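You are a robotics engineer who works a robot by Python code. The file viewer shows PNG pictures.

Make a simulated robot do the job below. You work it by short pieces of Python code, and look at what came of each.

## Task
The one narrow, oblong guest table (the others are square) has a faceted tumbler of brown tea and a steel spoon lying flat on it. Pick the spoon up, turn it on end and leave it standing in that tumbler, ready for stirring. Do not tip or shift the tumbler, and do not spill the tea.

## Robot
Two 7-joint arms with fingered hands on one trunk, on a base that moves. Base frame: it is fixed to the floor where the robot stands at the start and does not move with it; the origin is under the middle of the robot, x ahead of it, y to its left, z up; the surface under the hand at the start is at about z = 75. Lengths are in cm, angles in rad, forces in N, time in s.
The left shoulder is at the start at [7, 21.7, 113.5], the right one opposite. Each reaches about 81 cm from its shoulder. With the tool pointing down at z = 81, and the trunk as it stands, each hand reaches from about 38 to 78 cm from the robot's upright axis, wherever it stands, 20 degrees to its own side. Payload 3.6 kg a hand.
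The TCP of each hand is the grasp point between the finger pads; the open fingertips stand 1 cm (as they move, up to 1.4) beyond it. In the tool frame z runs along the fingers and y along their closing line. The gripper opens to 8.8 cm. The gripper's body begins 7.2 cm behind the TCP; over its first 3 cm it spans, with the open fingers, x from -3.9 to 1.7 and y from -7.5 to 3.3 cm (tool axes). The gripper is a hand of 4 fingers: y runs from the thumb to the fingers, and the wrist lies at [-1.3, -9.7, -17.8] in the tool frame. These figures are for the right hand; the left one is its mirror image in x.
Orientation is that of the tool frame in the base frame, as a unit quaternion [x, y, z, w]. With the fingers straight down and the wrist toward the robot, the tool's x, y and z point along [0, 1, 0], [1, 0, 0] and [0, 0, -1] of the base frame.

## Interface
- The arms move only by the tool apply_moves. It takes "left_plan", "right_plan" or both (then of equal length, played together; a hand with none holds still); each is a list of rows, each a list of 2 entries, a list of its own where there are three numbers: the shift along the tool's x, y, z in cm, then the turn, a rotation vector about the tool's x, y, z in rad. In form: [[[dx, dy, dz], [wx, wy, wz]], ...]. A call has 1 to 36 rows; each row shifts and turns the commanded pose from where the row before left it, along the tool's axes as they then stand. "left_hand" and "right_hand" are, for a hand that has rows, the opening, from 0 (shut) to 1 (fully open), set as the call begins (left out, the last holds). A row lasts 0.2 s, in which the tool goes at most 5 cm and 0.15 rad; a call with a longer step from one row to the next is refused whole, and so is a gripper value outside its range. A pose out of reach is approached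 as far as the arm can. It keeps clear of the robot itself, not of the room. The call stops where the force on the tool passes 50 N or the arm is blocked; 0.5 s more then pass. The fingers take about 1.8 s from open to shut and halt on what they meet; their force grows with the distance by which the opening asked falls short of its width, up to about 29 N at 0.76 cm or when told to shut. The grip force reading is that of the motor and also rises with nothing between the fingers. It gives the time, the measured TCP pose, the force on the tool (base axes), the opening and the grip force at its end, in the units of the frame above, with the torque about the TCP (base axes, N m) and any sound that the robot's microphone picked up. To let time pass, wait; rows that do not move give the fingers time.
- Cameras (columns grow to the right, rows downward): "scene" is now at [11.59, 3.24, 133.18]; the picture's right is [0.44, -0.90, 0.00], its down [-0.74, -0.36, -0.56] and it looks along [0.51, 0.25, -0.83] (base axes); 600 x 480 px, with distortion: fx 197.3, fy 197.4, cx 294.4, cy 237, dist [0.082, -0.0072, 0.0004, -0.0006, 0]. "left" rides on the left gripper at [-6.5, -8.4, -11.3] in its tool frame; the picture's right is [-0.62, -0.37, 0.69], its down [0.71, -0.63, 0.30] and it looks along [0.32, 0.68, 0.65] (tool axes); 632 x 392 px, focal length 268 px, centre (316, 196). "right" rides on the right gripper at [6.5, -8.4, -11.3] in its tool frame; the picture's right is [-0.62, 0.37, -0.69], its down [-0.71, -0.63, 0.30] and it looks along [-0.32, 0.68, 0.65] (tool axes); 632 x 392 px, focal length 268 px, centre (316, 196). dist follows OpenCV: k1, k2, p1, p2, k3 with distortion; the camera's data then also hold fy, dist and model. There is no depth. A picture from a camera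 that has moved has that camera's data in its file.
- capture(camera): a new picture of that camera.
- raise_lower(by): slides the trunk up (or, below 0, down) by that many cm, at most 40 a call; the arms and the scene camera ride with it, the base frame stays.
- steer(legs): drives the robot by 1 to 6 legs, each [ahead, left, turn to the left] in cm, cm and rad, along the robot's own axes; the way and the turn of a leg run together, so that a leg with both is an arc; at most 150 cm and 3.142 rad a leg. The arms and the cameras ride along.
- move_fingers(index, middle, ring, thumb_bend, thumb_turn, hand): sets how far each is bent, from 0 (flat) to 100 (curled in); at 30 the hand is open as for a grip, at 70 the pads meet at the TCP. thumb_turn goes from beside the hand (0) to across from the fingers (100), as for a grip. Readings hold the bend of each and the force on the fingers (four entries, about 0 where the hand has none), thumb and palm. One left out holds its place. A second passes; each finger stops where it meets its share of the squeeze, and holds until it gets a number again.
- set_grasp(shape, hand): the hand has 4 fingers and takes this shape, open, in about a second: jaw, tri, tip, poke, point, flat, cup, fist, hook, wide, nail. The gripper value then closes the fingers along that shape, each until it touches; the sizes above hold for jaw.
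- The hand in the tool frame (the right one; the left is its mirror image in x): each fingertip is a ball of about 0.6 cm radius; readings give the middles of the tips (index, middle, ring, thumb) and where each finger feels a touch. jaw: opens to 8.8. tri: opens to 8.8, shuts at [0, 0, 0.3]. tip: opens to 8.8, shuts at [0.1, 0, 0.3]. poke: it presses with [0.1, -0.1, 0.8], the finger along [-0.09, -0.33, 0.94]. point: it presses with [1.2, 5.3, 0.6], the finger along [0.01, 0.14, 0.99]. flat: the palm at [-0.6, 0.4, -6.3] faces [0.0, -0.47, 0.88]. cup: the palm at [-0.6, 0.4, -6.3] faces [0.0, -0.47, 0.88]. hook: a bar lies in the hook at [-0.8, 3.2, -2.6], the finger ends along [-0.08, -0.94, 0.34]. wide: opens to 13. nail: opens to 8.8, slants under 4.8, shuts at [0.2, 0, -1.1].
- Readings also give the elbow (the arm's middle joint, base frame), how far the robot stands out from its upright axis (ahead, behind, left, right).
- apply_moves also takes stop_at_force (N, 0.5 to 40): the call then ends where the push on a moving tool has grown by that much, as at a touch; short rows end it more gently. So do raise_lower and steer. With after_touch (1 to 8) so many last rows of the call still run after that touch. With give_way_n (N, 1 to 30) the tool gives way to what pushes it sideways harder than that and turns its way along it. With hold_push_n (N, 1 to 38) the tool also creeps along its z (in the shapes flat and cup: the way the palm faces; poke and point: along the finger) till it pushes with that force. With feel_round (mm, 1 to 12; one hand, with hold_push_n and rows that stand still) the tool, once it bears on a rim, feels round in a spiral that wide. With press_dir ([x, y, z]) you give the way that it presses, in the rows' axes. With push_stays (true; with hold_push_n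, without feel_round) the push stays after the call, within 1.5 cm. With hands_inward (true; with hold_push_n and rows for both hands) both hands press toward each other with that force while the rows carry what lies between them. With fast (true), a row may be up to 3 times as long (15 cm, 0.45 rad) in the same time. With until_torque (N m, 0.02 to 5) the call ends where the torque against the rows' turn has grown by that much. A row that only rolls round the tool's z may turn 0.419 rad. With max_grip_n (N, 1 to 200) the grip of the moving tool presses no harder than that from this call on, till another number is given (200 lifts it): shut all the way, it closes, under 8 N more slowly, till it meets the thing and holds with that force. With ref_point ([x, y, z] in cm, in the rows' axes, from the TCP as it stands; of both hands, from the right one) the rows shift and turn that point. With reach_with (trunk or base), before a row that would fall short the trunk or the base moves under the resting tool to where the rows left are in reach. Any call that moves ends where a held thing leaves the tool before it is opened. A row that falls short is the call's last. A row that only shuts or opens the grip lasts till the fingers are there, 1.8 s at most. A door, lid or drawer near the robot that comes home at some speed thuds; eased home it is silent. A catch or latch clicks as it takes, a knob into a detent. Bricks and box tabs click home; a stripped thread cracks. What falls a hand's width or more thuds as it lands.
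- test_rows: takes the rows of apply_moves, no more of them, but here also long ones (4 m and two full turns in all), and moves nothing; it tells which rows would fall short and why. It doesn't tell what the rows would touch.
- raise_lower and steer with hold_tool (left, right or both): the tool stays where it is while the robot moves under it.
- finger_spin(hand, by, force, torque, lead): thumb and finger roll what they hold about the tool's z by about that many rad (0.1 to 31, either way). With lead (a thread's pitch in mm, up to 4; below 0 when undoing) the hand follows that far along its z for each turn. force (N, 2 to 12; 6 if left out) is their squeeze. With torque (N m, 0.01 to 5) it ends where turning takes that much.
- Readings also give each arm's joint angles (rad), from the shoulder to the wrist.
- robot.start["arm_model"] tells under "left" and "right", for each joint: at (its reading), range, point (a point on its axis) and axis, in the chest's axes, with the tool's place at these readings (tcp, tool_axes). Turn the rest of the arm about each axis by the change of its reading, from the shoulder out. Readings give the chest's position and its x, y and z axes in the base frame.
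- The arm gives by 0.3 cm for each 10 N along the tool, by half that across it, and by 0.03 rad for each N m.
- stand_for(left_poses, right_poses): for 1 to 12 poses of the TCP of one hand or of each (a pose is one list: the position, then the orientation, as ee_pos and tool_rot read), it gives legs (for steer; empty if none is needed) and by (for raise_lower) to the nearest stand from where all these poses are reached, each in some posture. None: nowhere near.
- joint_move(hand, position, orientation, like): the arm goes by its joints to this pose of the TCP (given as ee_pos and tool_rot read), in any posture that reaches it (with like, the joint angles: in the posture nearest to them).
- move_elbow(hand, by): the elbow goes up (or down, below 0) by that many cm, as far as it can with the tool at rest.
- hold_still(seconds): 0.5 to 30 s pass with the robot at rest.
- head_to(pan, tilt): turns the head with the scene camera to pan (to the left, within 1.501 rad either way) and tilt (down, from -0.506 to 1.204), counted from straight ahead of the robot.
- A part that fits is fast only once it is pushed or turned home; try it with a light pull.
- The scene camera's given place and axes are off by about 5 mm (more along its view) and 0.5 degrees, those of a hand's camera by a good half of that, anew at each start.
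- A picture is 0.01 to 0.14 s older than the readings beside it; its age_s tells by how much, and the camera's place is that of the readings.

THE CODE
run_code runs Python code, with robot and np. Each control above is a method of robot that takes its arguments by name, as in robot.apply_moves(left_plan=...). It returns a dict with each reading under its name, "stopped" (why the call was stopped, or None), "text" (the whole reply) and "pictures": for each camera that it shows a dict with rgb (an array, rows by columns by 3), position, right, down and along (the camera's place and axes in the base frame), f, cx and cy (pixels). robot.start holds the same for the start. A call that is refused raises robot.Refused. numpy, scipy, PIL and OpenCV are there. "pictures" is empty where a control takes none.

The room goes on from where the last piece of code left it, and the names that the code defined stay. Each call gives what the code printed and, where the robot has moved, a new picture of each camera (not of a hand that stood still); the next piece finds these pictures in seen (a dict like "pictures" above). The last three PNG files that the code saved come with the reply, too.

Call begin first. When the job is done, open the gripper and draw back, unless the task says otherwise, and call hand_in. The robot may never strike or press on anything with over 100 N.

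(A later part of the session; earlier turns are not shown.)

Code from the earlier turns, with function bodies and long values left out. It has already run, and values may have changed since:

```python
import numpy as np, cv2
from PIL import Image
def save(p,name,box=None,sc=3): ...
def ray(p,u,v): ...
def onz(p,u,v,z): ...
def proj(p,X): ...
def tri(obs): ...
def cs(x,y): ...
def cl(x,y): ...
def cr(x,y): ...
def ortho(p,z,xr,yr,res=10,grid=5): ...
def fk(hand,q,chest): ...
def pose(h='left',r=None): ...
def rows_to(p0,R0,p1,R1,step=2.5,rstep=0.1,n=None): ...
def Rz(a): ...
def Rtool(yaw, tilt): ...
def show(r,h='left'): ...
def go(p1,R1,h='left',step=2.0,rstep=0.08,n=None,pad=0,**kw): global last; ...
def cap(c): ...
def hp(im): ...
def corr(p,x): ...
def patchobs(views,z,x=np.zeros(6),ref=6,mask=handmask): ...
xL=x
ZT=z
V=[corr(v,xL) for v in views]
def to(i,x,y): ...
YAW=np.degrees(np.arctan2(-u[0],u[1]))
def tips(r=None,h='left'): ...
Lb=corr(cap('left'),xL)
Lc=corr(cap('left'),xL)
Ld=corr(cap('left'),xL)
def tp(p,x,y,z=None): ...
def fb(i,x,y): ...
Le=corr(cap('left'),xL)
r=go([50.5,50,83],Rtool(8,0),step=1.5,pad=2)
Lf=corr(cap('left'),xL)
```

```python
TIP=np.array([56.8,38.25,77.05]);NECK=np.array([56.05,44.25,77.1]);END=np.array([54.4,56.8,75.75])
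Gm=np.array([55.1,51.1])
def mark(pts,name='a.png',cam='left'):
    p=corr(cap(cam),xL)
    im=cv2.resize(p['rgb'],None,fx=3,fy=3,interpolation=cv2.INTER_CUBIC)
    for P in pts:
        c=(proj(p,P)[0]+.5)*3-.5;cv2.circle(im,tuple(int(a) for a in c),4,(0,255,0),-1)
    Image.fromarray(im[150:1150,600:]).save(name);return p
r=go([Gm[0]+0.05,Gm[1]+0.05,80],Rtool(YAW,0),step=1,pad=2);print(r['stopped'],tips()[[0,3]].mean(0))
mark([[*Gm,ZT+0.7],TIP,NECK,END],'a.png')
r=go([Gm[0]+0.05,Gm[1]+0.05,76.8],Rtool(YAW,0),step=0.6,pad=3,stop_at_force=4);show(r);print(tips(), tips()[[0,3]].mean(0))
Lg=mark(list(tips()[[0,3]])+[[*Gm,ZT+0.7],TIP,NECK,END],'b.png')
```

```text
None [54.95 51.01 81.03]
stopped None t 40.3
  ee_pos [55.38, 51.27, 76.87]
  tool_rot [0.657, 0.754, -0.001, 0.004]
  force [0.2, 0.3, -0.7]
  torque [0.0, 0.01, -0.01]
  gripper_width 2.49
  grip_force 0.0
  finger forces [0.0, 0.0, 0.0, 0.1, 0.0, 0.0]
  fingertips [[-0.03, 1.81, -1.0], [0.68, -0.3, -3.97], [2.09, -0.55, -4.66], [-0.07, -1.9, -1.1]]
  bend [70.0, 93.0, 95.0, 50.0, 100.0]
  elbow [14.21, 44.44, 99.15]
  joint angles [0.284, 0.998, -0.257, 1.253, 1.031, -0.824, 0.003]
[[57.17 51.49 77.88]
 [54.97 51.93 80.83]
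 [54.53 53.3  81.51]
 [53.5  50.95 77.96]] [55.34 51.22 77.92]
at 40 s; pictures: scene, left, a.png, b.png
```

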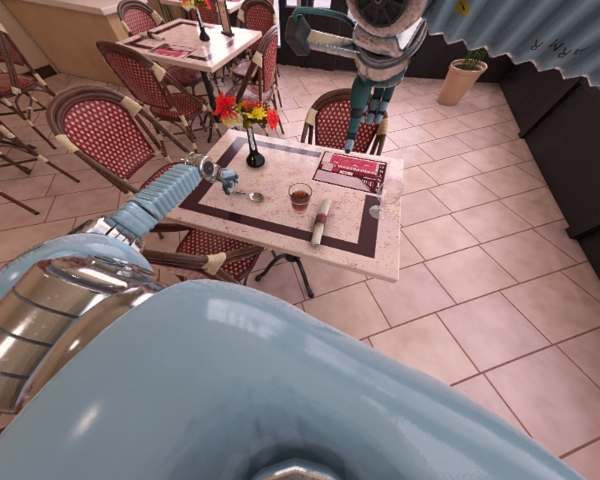

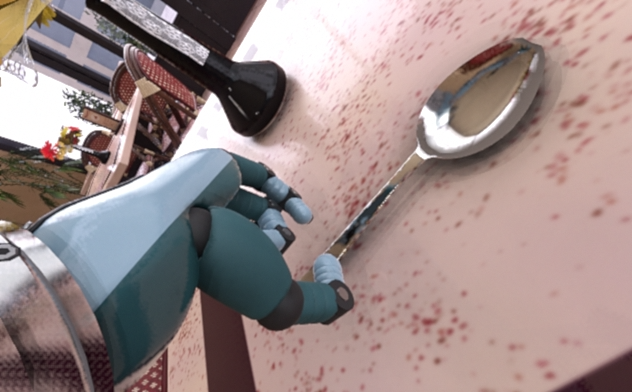

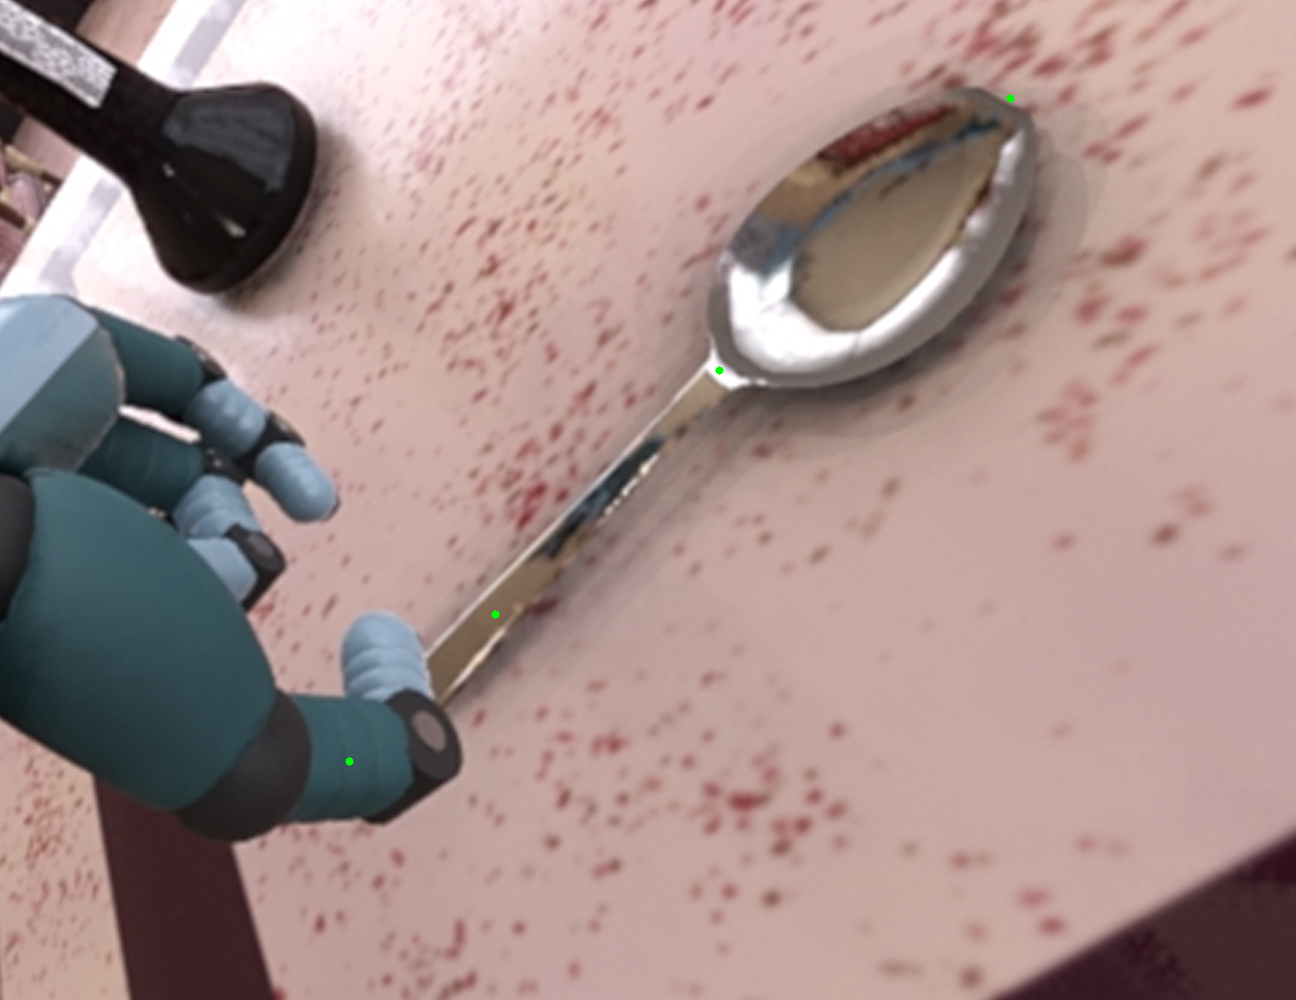

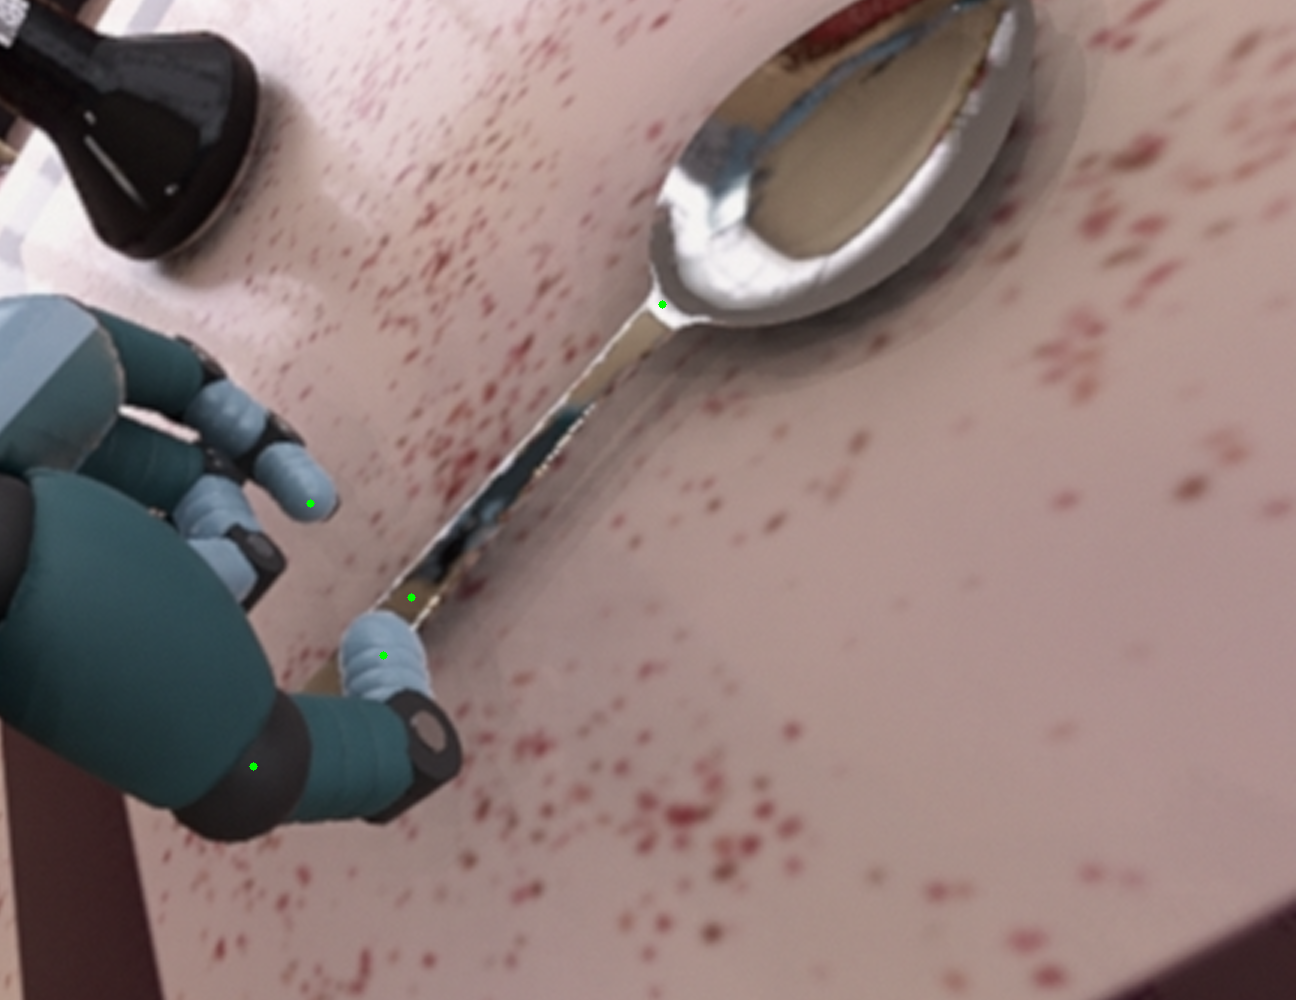

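```python
p0,R0_=pose()
r=go(p0+[-0.2,-0.1,-0.9],R0_,step=0.45,pad=1,stop_at_force=3);print(r['stopped'],r['left_ee_pos'],r['left_force'],tips()[[0,3]])
p0,R0_=pose()
r=go(p0+[0,0,-1.5],R0_,step=0.12,stop_at_force=2.5);show(r);print(tips()[[0,3]],tips()[[0,3]].mean(0))
Lg=mark(list(tips()[[0,3]])+[[*Gm,ZT+0.7],TIP,NECK,END],'b.png')
```

```text
None [55.02, 51.01, 75.89] [-0.2, 0.4, 0.4] [[56.81 51.23 76.9 ]
 [53.14 50.69 76.98]]
stopped None t 44.3
  ee_pos [55.02, 51.05, 74.65]
  tool_rot [0.657, 0.754, 0.0, 0.003]
  force [-0.9, 0.1, 1.6]
  torque [-0.01, 0.02, 0.01]
  gripper_width 2.49
  grip_force 0.0
  finger forces [0.9, 0.0, 0.0, 0.0, 0.5, 0.0]
  fingertips [[-0.22, 1.8, -1.11], [0.68, -0.3, -3.97], [2.09, -0.55, -4.66], [-0.07, -1.9, -1.1]]
  bend [70.0, 93.0, 95.0, 50.0, 100.0]
  elbow [14.19, 44.01, 98.3]
  joint angles [0.276, 0.965, -0.269, 1.215, 1.019, -0.78, -0.016]
left_touch: [[-0.5, 1.6, -0.4], -, -, [0.11, -1.63, -0.43]]
[[56.83 51.08 75.77]
 [53.14 50.72 75.74]] [54.99 50.9  75.76]
at 44 s; pictures: scene, left, b.png
```

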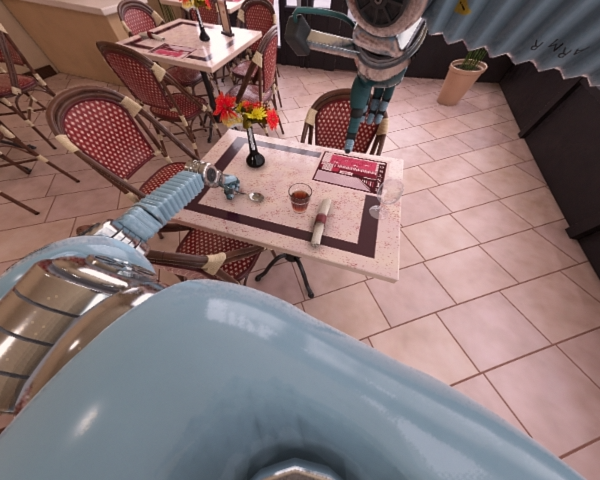

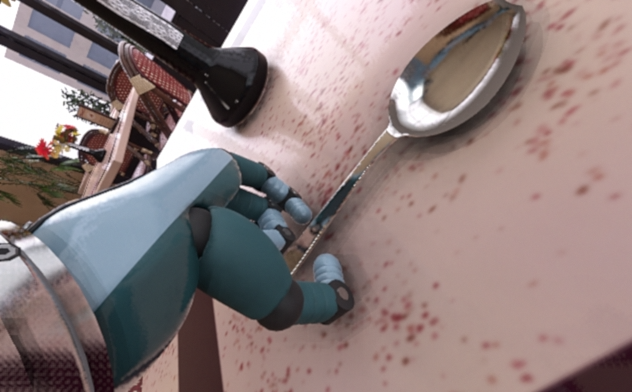

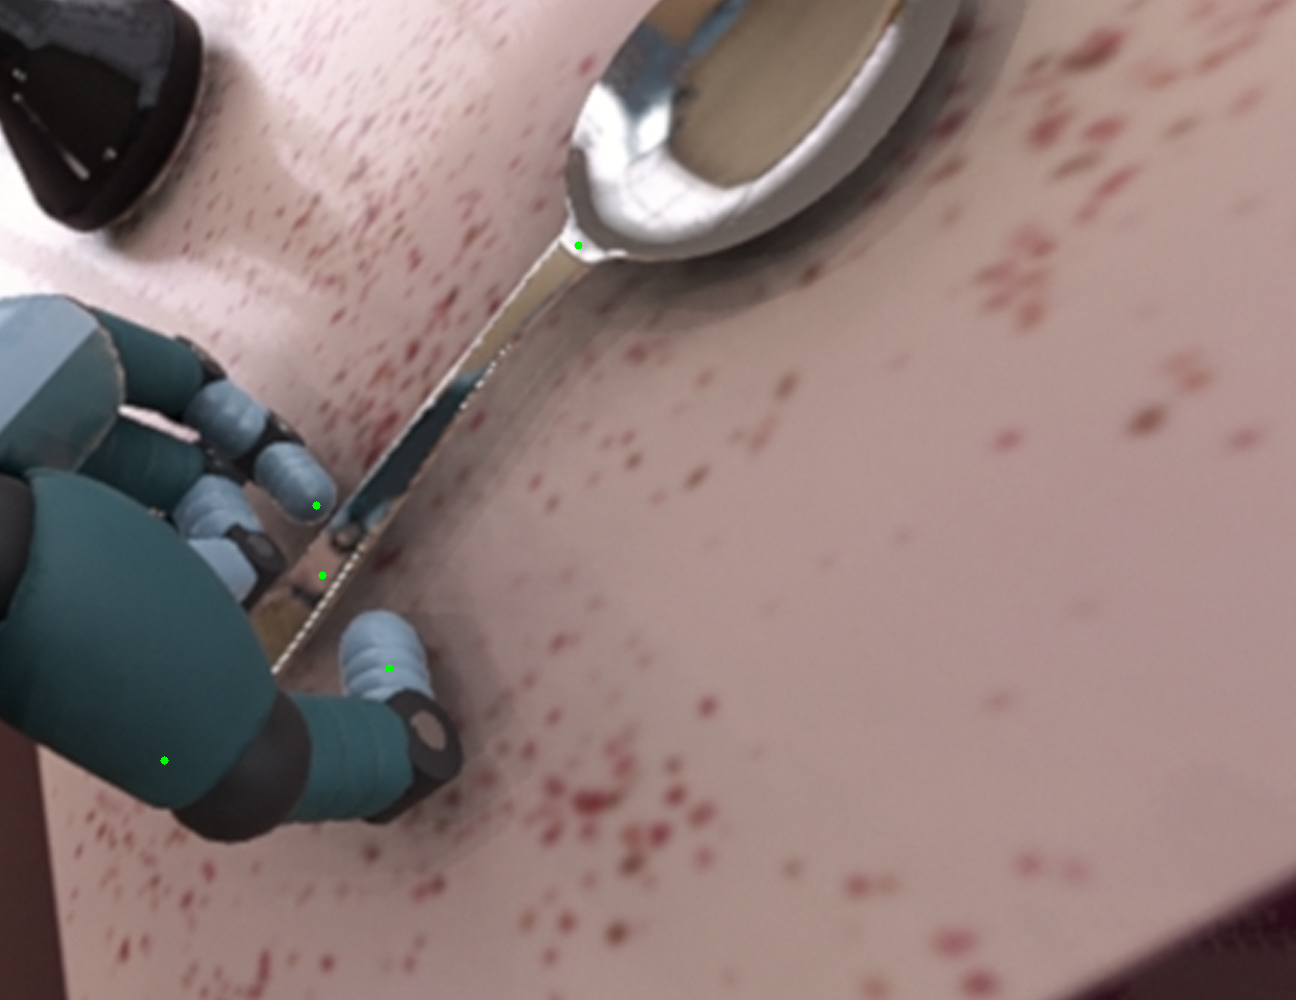

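```python
Z=[[0,0,0],[0,0,0]]
last=robot.apply_moves(left_plan=[Z]*8,left_hand=0.0,max_grip_n=5,hold_push_n=2.5);show(last);print(tips()[[0,3]])
Lg=mark(list(tips()[[0,3]])+[[*Gm,ZT+0.7],TIP,NECK,END],'b.png')
```

```text
stopped None t 47.0
  ee_pos [55.14, 51.06, 74.38]
  tool_rot [0.657, 0.754, -0.001, 0.004]
  force [0.3, 0.9, 3.4]
  torque [-0.01, -0.06, -0.03]
  gripper_width 0.0
  grip_force 4.9
  finger forces [0.1, 0.0, 0.0, 0.1, 0.1, 0.0]
  fingertips [[-0.39, 0.29, -1.15], [0.76, -0.28, -4.8], [2.1, -0.4, -5.36], [-0.31, -0.73, -1.3]]
  bend [77.0, 100.0, 100.0, 52.0, 100.0]
  elbow [14.18, 43.96, 98.53]
  joint angles [0.283, 0.958, -0.272, 1.206, 1.019, -0.778, -0.021]
[[55.48 50.72 75.53]
 [54.45 50.66 75.68]]
at 47 s; pictures: scene, left, b.png
```

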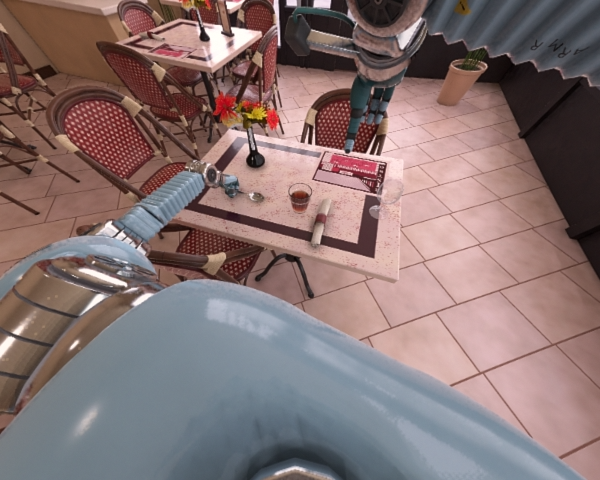

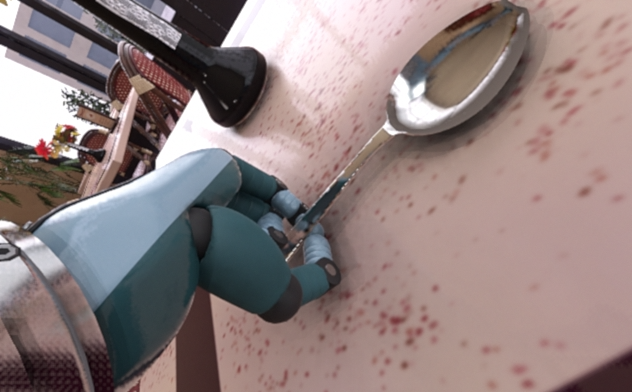

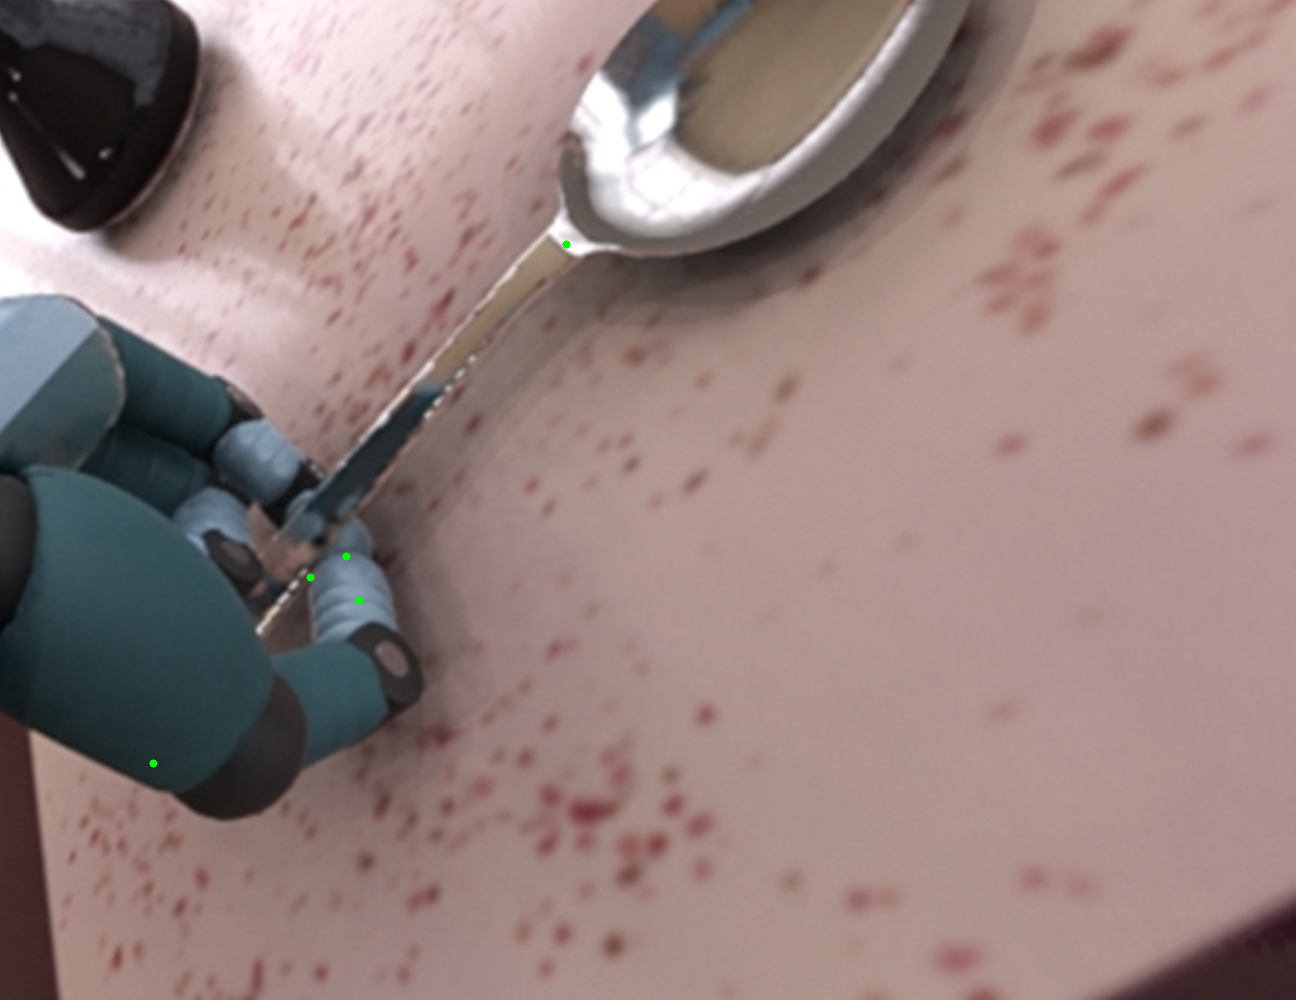

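```python
for o in (0.06,0.12,0.2,0.32):
    last=robot.apply_moves(left_plan=[Z]*3,left_hand=o);print(o,last['stopped'],last['left_gripper_width'],last['left_force'],last['left_ee_pos'])
Lg=mark(list(tips()[[0,3]])+[[*Gm,ZT+0.7],TIP,NECK,END],'b.png')
```

```text
0.06 None 0.7 [-0.5, 0.2, 5.3] [55.06, 51.17, 74.55]
0.12 None 1.2 [-1.2, -0.6, 4.2] [55.13, 50.99, 74.58]
0.2 None 1.87 [-1.6, -0.9, 3.2] [55.13, 50.99, 74.59]
0.32 None 3.1 [0.4, 1.5, 2.6] [55.09, 51.13, 74.53]
at 52 s; pictures: scene, left, b.png
```

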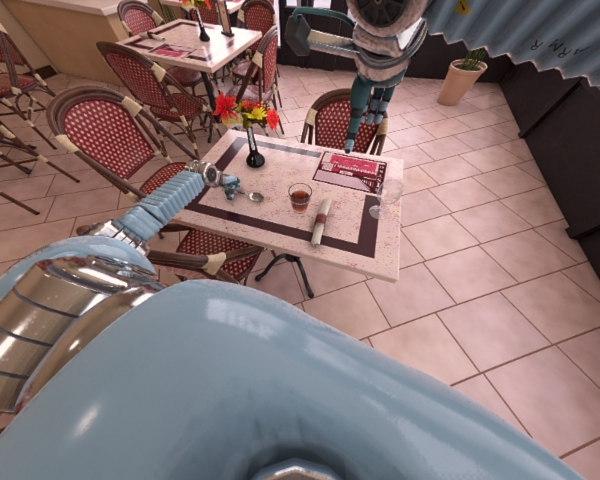

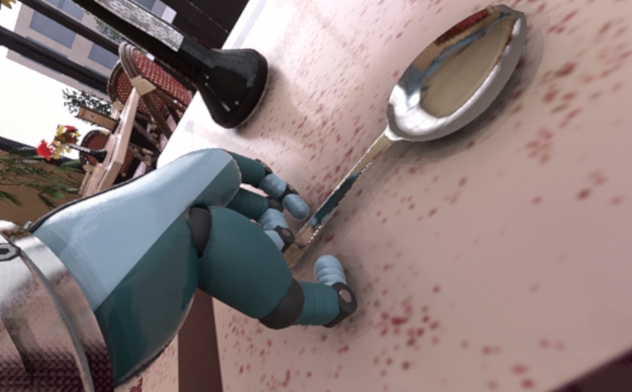

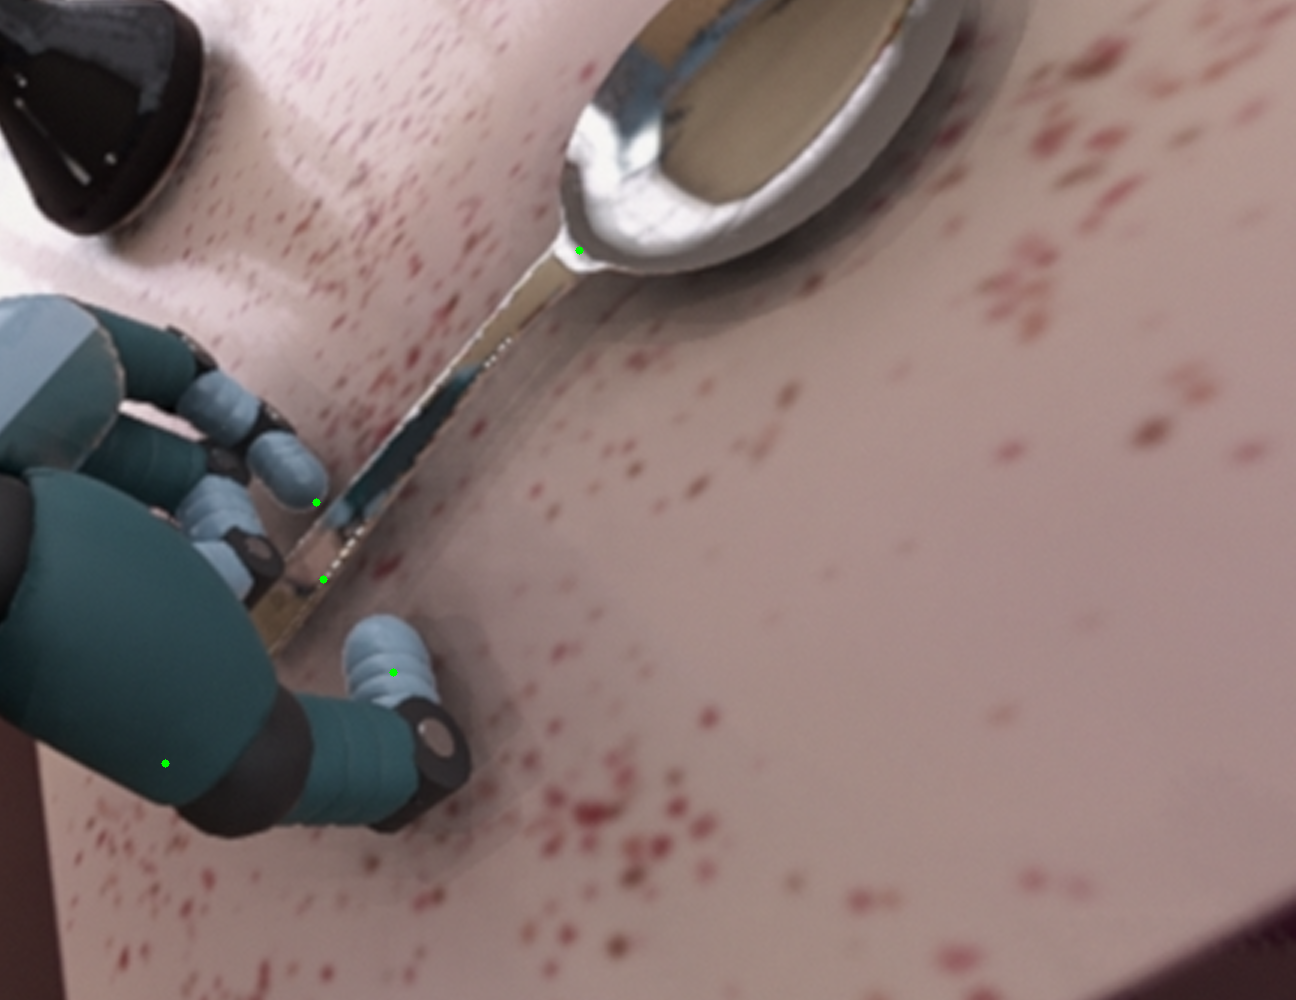

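```python
p0,R0_=pose()
r=go([p0[0],p0[1],82],Rtool(YAW,0),step=0.8,pad=1);print(r['stopped'])
last=robot.set_grasp(shape='tri',hand='left');print(last['left_fingertips'],last['left_gripper_width'])
for o in (0.35,0.2,0.12):
    last=robot.apply_moves(left_plan=[Z]*3,left_hand=o);print(o,last['left_gripper_width'],last['left_fingertips'],last['left_bend'])
save(cap('left'),'a.png',(200,80,632,392),3)
last=robot.apply_moves(left_plan=[Z]*3,left_hand=0.33)
Lh=corr(cap('left'),xL)
Image.fromarray(np.vstack([ortho(p,ZT,(50,62),(35,60),40,1) for p in (Lg,Lh)])).save('b.png');print(Lg['position'],Lh['position'])
```

```text
None
[[-0.57, 4.82, 0.32], [0.92, 4.38, 0.46], [2.1, -0.57, -4.6], [-0.07, -4.81, 0.19]] 7.99
0.35 3.03 [[-0.66, 2.06, 0.31], [0.75, 2.1, 0.29], [2.1, -0.57, -4.6], [-0.07, -2.29, 0.3]] [56.0, 57.0, 95.0, 57.0, 100.0]
0.2 1.94 [[-0.7, 1.52, 0.25], [0.68, 1.49, 0.34], [2.1, -0.57, -4.6], [0.0, -1.64, 0.17]] [61.0, 62.0, 95.0, 61.0, 100.0]
0.12 1.1 [[-0.73, 1.05, 0.29], [0.71, 1.05, 0.31], [2.11, -0.63, -4.72], [-0.03, -1.22, 0.18]] [65.0, 65.0, 95.0, 65.0, 100.0]
[47.79 43.39 86.07] [47.89 43.24 93.28]
at 62 s; pictures: scene, left, a.png, b.png
```

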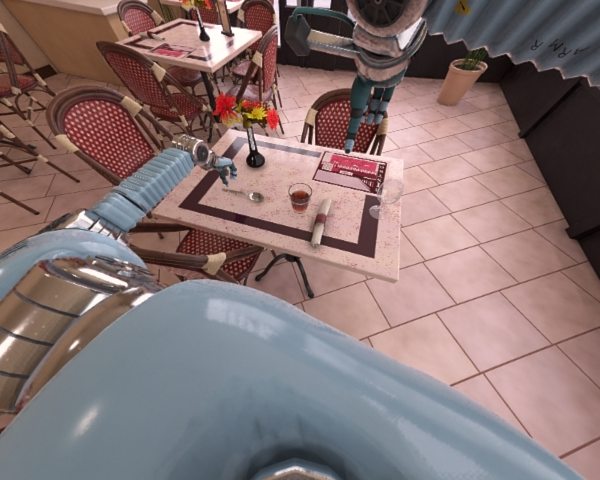

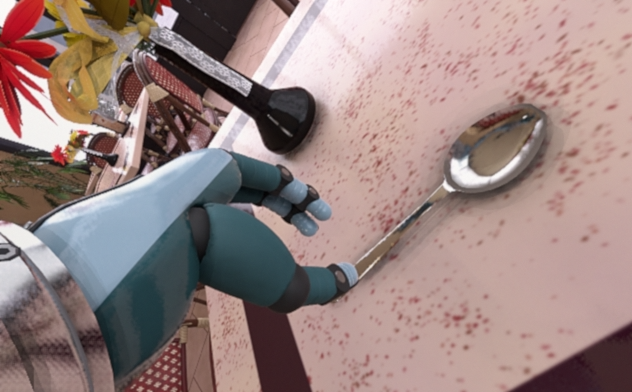

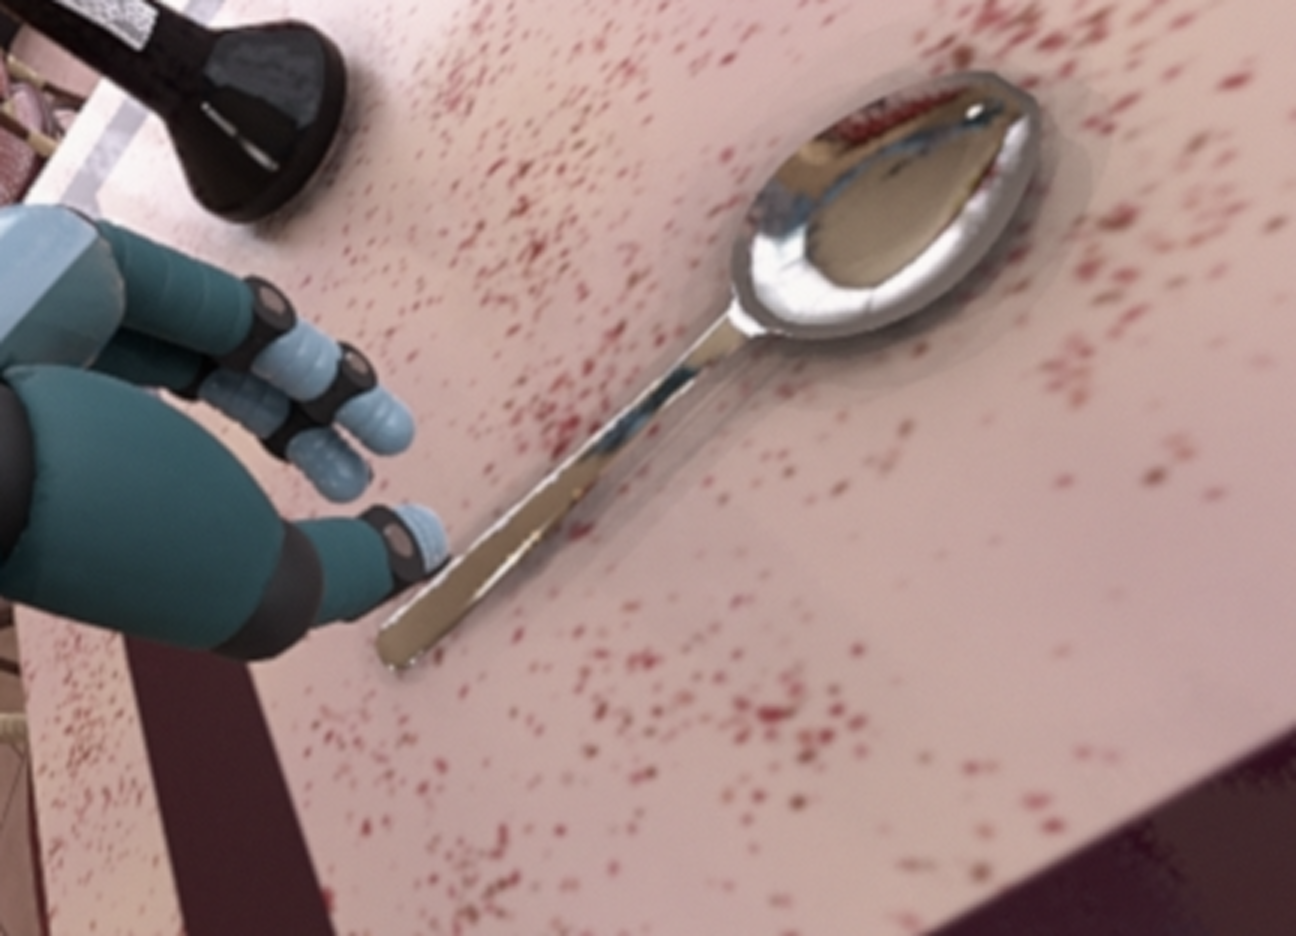

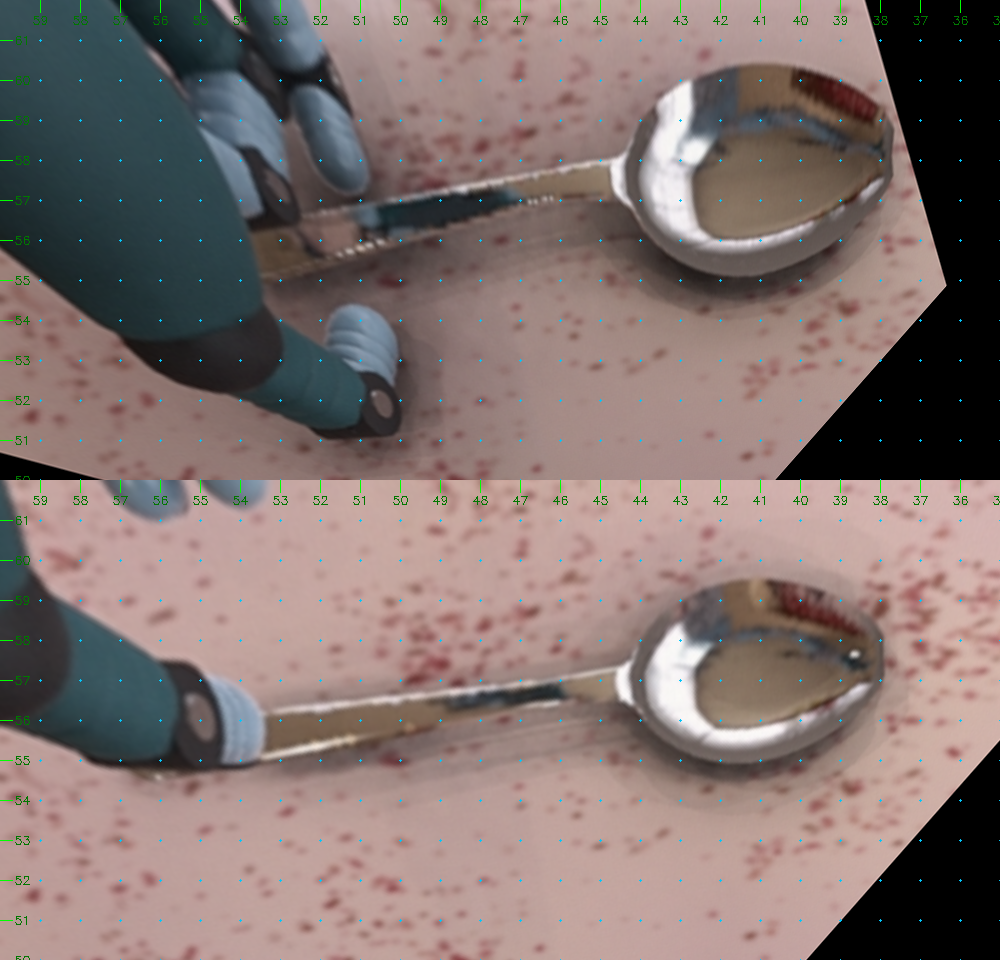

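```python
TIP=np.array([56.75,38.35,76.95]);NECK=np.array([56.2,44.2,77.0]);END=np.array([55.1,56.9,75.75])
Gm=np.array([55.7,50.5]);YAW=5.0
r=go([Gm[0]+0.1,Gm[1],78.2],Rtool(YAW,0),step=0.8,pad=2);print(r['stopped'],r['left_ee_pos'])
p0,R0_=pose()
r=go([(Gm[0]+0.1+p0[0])/2,(Gm[1]+p0[1])/2,76.9],R0_,step=0.4,pad=2,stop_at_force=3);print(r['stopped'],r['left_ee_pos'])
p0,R0_=pose()
r=go(p0+[0,0,-1.05],R0_,step=0.1,stop_at_force=2);show(r);print(tips())
Lg=mark(list(tips()[[0,1,3]])+[[*Gm,ZT+0.7],TIP,NECK,END],'b.png')
```

```text
None [55.57, 50.71, 78.07]
None [55.96, 50.65, 76.85]
stopped None t 67.6
  ee_pos [55.86, 50.63, 76.06]
  tool_rot [0.675, 0.738, 0.004, 0.0]
  force [-0.1, 0.3, 1.6]
  torque [0.02, 0.03, -0.01]
  gripper_width 2.94
  grip_force 0.1
  finger forces [0.0, 0.1, 0.1, 0.0, 1.9, 0.0]
  fingertips [[-0.75, 2.14, 0.28], [0.69, 2.05, 0.3], [2.11, -0.63, -4.72], [-0.01, -2.05, 0.21]]
  bend [57.0, 57.0, 95.0, 57.0, 100.0]
  elbow [14.9, 43.82, 98.49]
  joint angles [0.314, 0.962, -0.271, 1.22, 1.031, -0.819, -0.068]
left_touch: [-, -, -, [-0.26, -2.39, 1.0]]
[[58.06 50.08 75.79]
 [57.84 51.5  75.78]
 [55.02 52.65 80.79]
 [53.82 50.44 75.84]]
at 68 s; pictures: scene, left, b.png
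```

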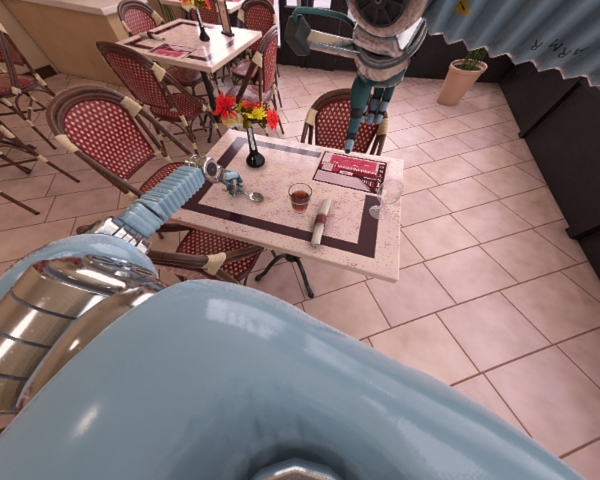

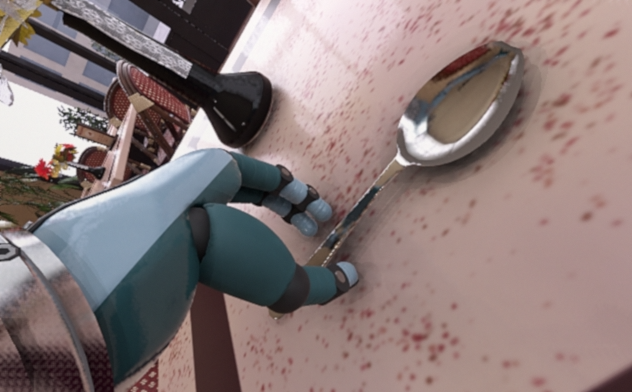

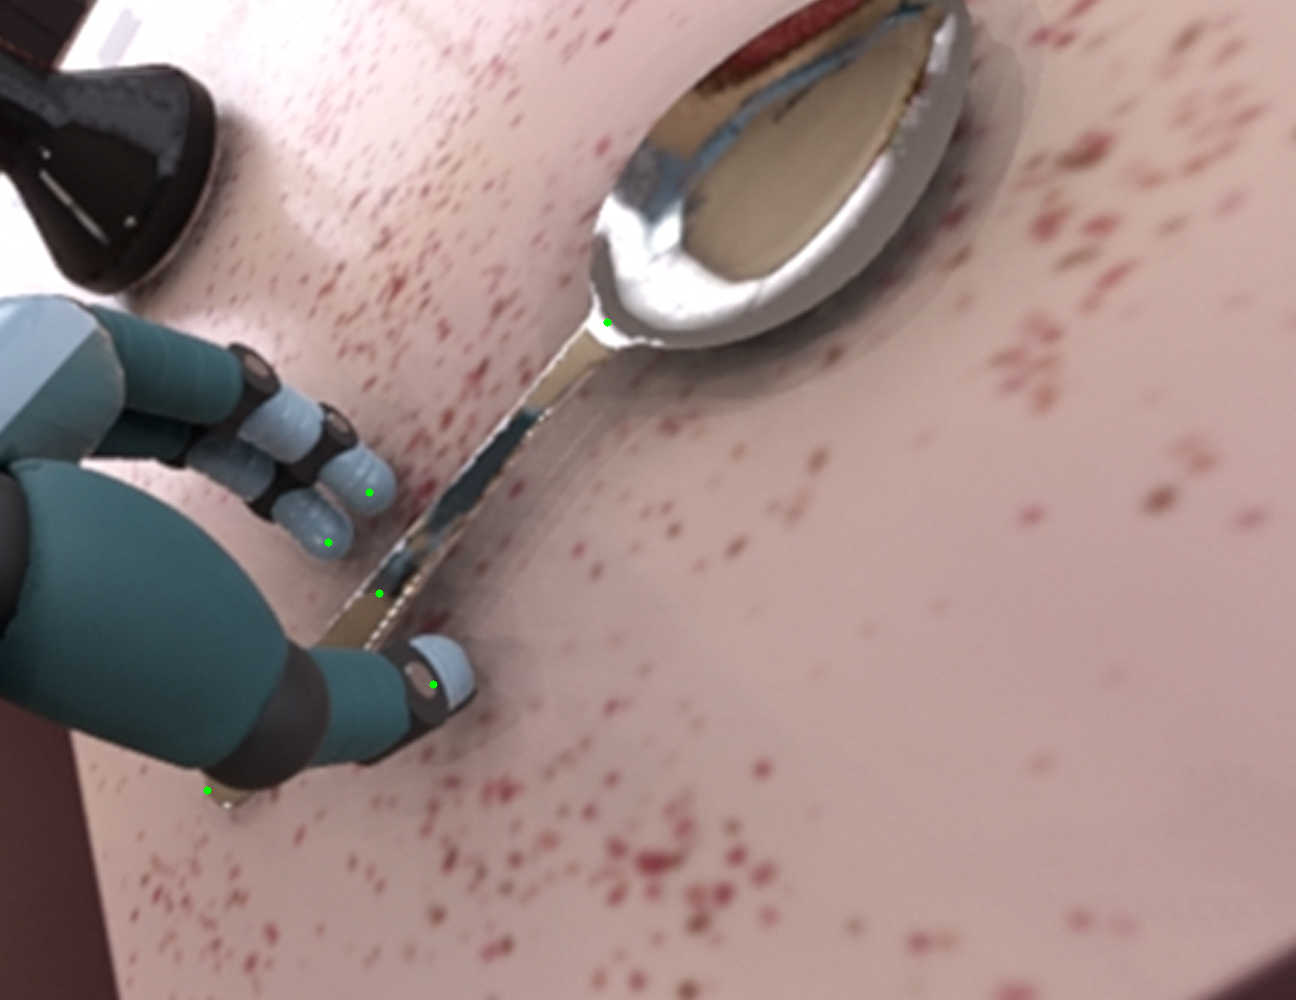

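```python
last=robot.apply_moves(left_plan=[Z]*8,left_hand=0.0,max_grip_n=7);show(last);print(tips())
Lg=mark(list(tips()[[0,1,3]])+[[*Gm,ZT+0.7],TIP,NECK,END],'b.png')
```

```text
stopped None t 70.6
  ee_pos [55.81, 50.61, 76.05]
  tool_rot [0.675, 0.738, 0.004, 0.0]
  force [0.9, 0.6, 0.6]
  torque [-0.01, 0.0, 0.0]
  gripper_width 0.34
  grip_force 6.7
  finger forces [0.4, 0.1, 0.0, 0.0, 0.0, 0.1]
  fingertips [[-0.53, 0.46, 0.22], [0.81, 0.17, 0.25], [2.1, -0.4, -5.49], [0.06, -0.43, 0.06]]
  bend [71.0, 72.0, 100.0, 67.0, 100.0]
  elbow [14.9, 43.82, 98.49]
  joint angles [0.314, 0.962, -0.271, 1.22, 1.031, -0.817, -0.068]
left_touch: [[-0.71, 0.63, -1.08], -, -, -]
[[56.32 50.12 75.83]
 [55.91 51.43 75.81]
 [55.2  52.63 81.55]
 [55.38 50.63 75.99]]
at 71 s; pictures: scene, left, b.png
```

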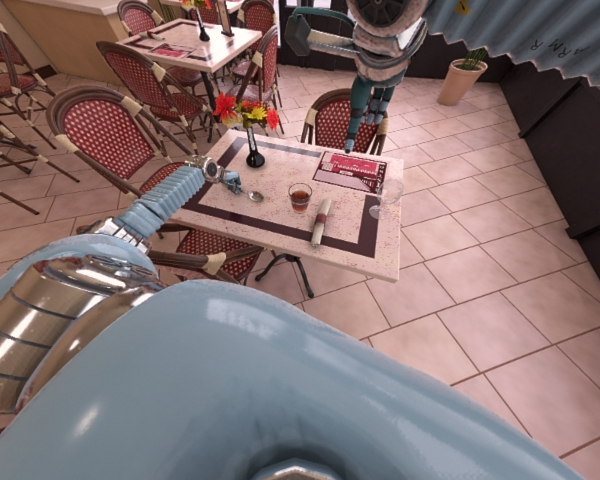

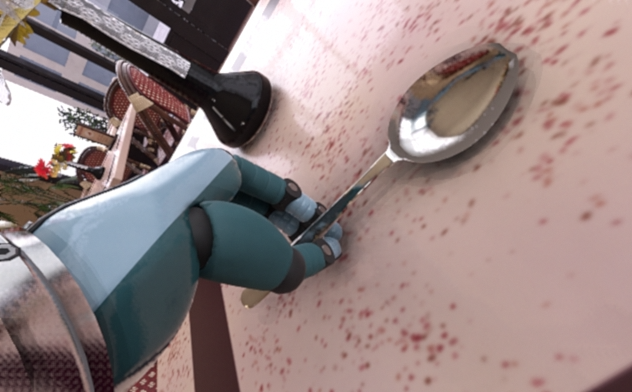

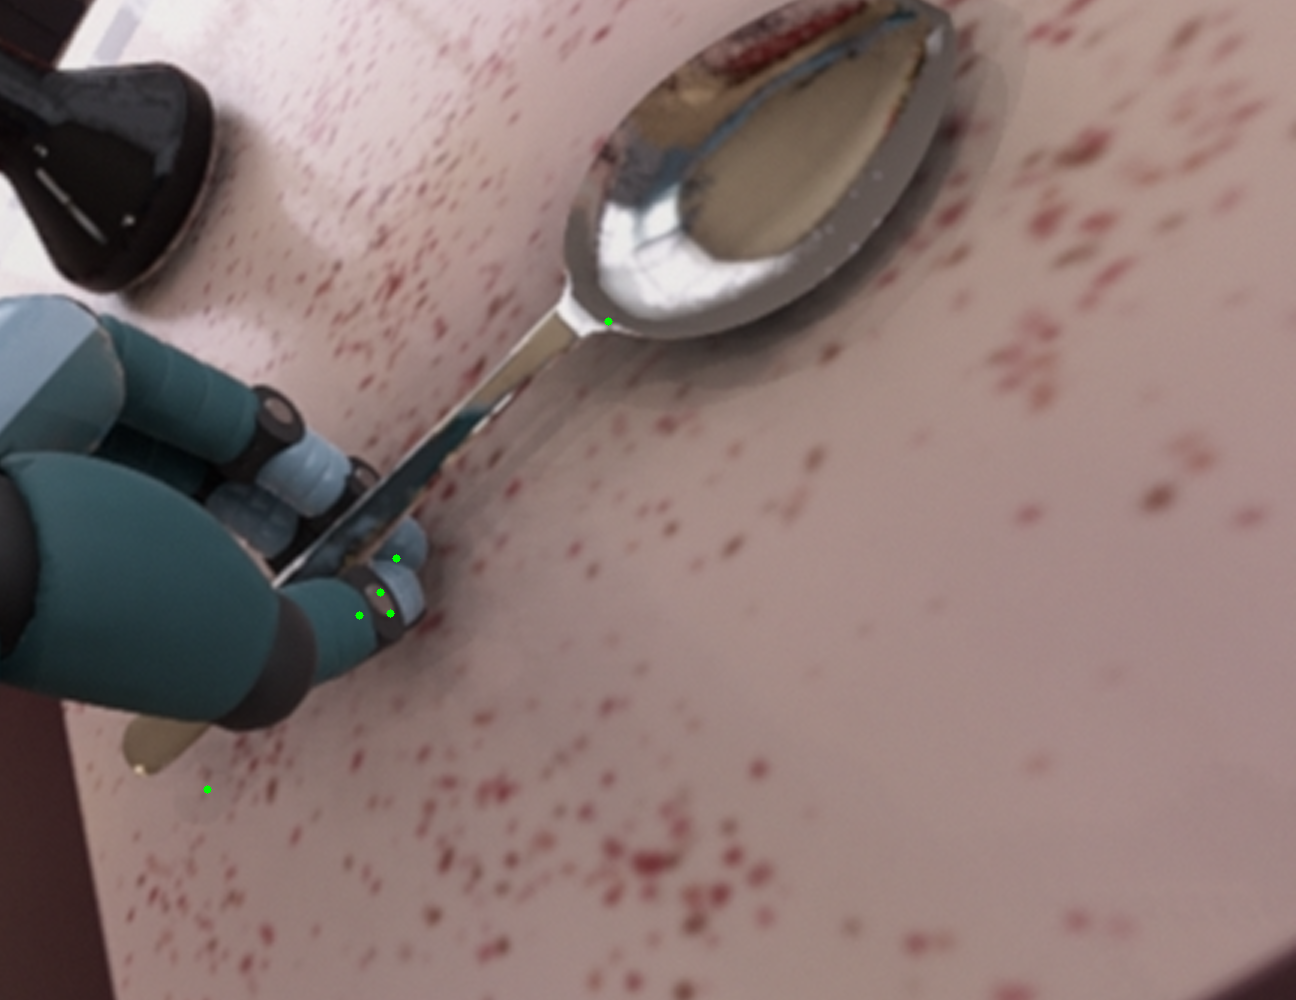

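```python
for o in (0.07,0.13,0.2,0.33):
    last=robot.apply_moves(left_plan=[Z]*3,left_hand=o);print(o,last['stopped'],last['left_gripper_width'],last['left_force'],last['left_finger forces'],last.get('left_touch'))
robot.hold_still(seconds=1)
La=corr(cap('left'),xL)
p0,R0_=pose()
r=go([p0[0],p0[1],80],Rtool(YAW,0),step=0.8,pad=1)
r=go([p0[0]-9,p0[1]+3,79],Rtool(YAW-10,0),step=1.5,pad=3)
Lb=corr(cap('left'),xL)
r=go([p0[0]-3,p0[1],84],Rtool(YAW,0),step=1.5,pad=1)
r=go([p0[0]+2,p0[1]-1,85],Rtool(YAW+35,0),step=1.5,pad=3)
Lc=corr(cap('left'),xL)
print([p['position'] for p in (La,Lb,Lc)])
Image.fromarray(np.vstack([ortho(p,ZT,(52,63),(36,59),50,1) for p in (La,Lb,Lc)])).save('b.png')
```

```text
0.07 None 0.75 [1.4, -0.1, 2.4] [0.0, 0.1, 0.1, 0.1, 2.4, 0.1] [None, None, None, [-0.29, -1.27, 0.92]]
0.13 None 1.05 [0.5, -0.5, 0.0] [0.8, 0.1, 0.0, 0.0, 0.2, 0.0] [[-0.55, 0.84, 0.43], None, None, None]
0.2 None 1.65 [0.1, -0.6, -0.1] [1.4, 0.6, 0.1, 0.0, 0.7, 0.0] [[-0.91, 1.13, 0.94], [0.75, 0.61, 0.06], None, [-0.04, -0.39, -0.03]]
0.33 None 2.83 [0.9, -0.6, 2.5] [0.0, 0.0, 0.0, 0.0, 2.4, 0.0] [None, None, None, [-0.34, -2.27, 0.95]]
[array([48.19, 43.19, 87.38]), array([38.15, 47.72, 90.37]), array([55.78, 39.05, 96.41])]
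at 85 s; pictures: scene, left, b.png
```

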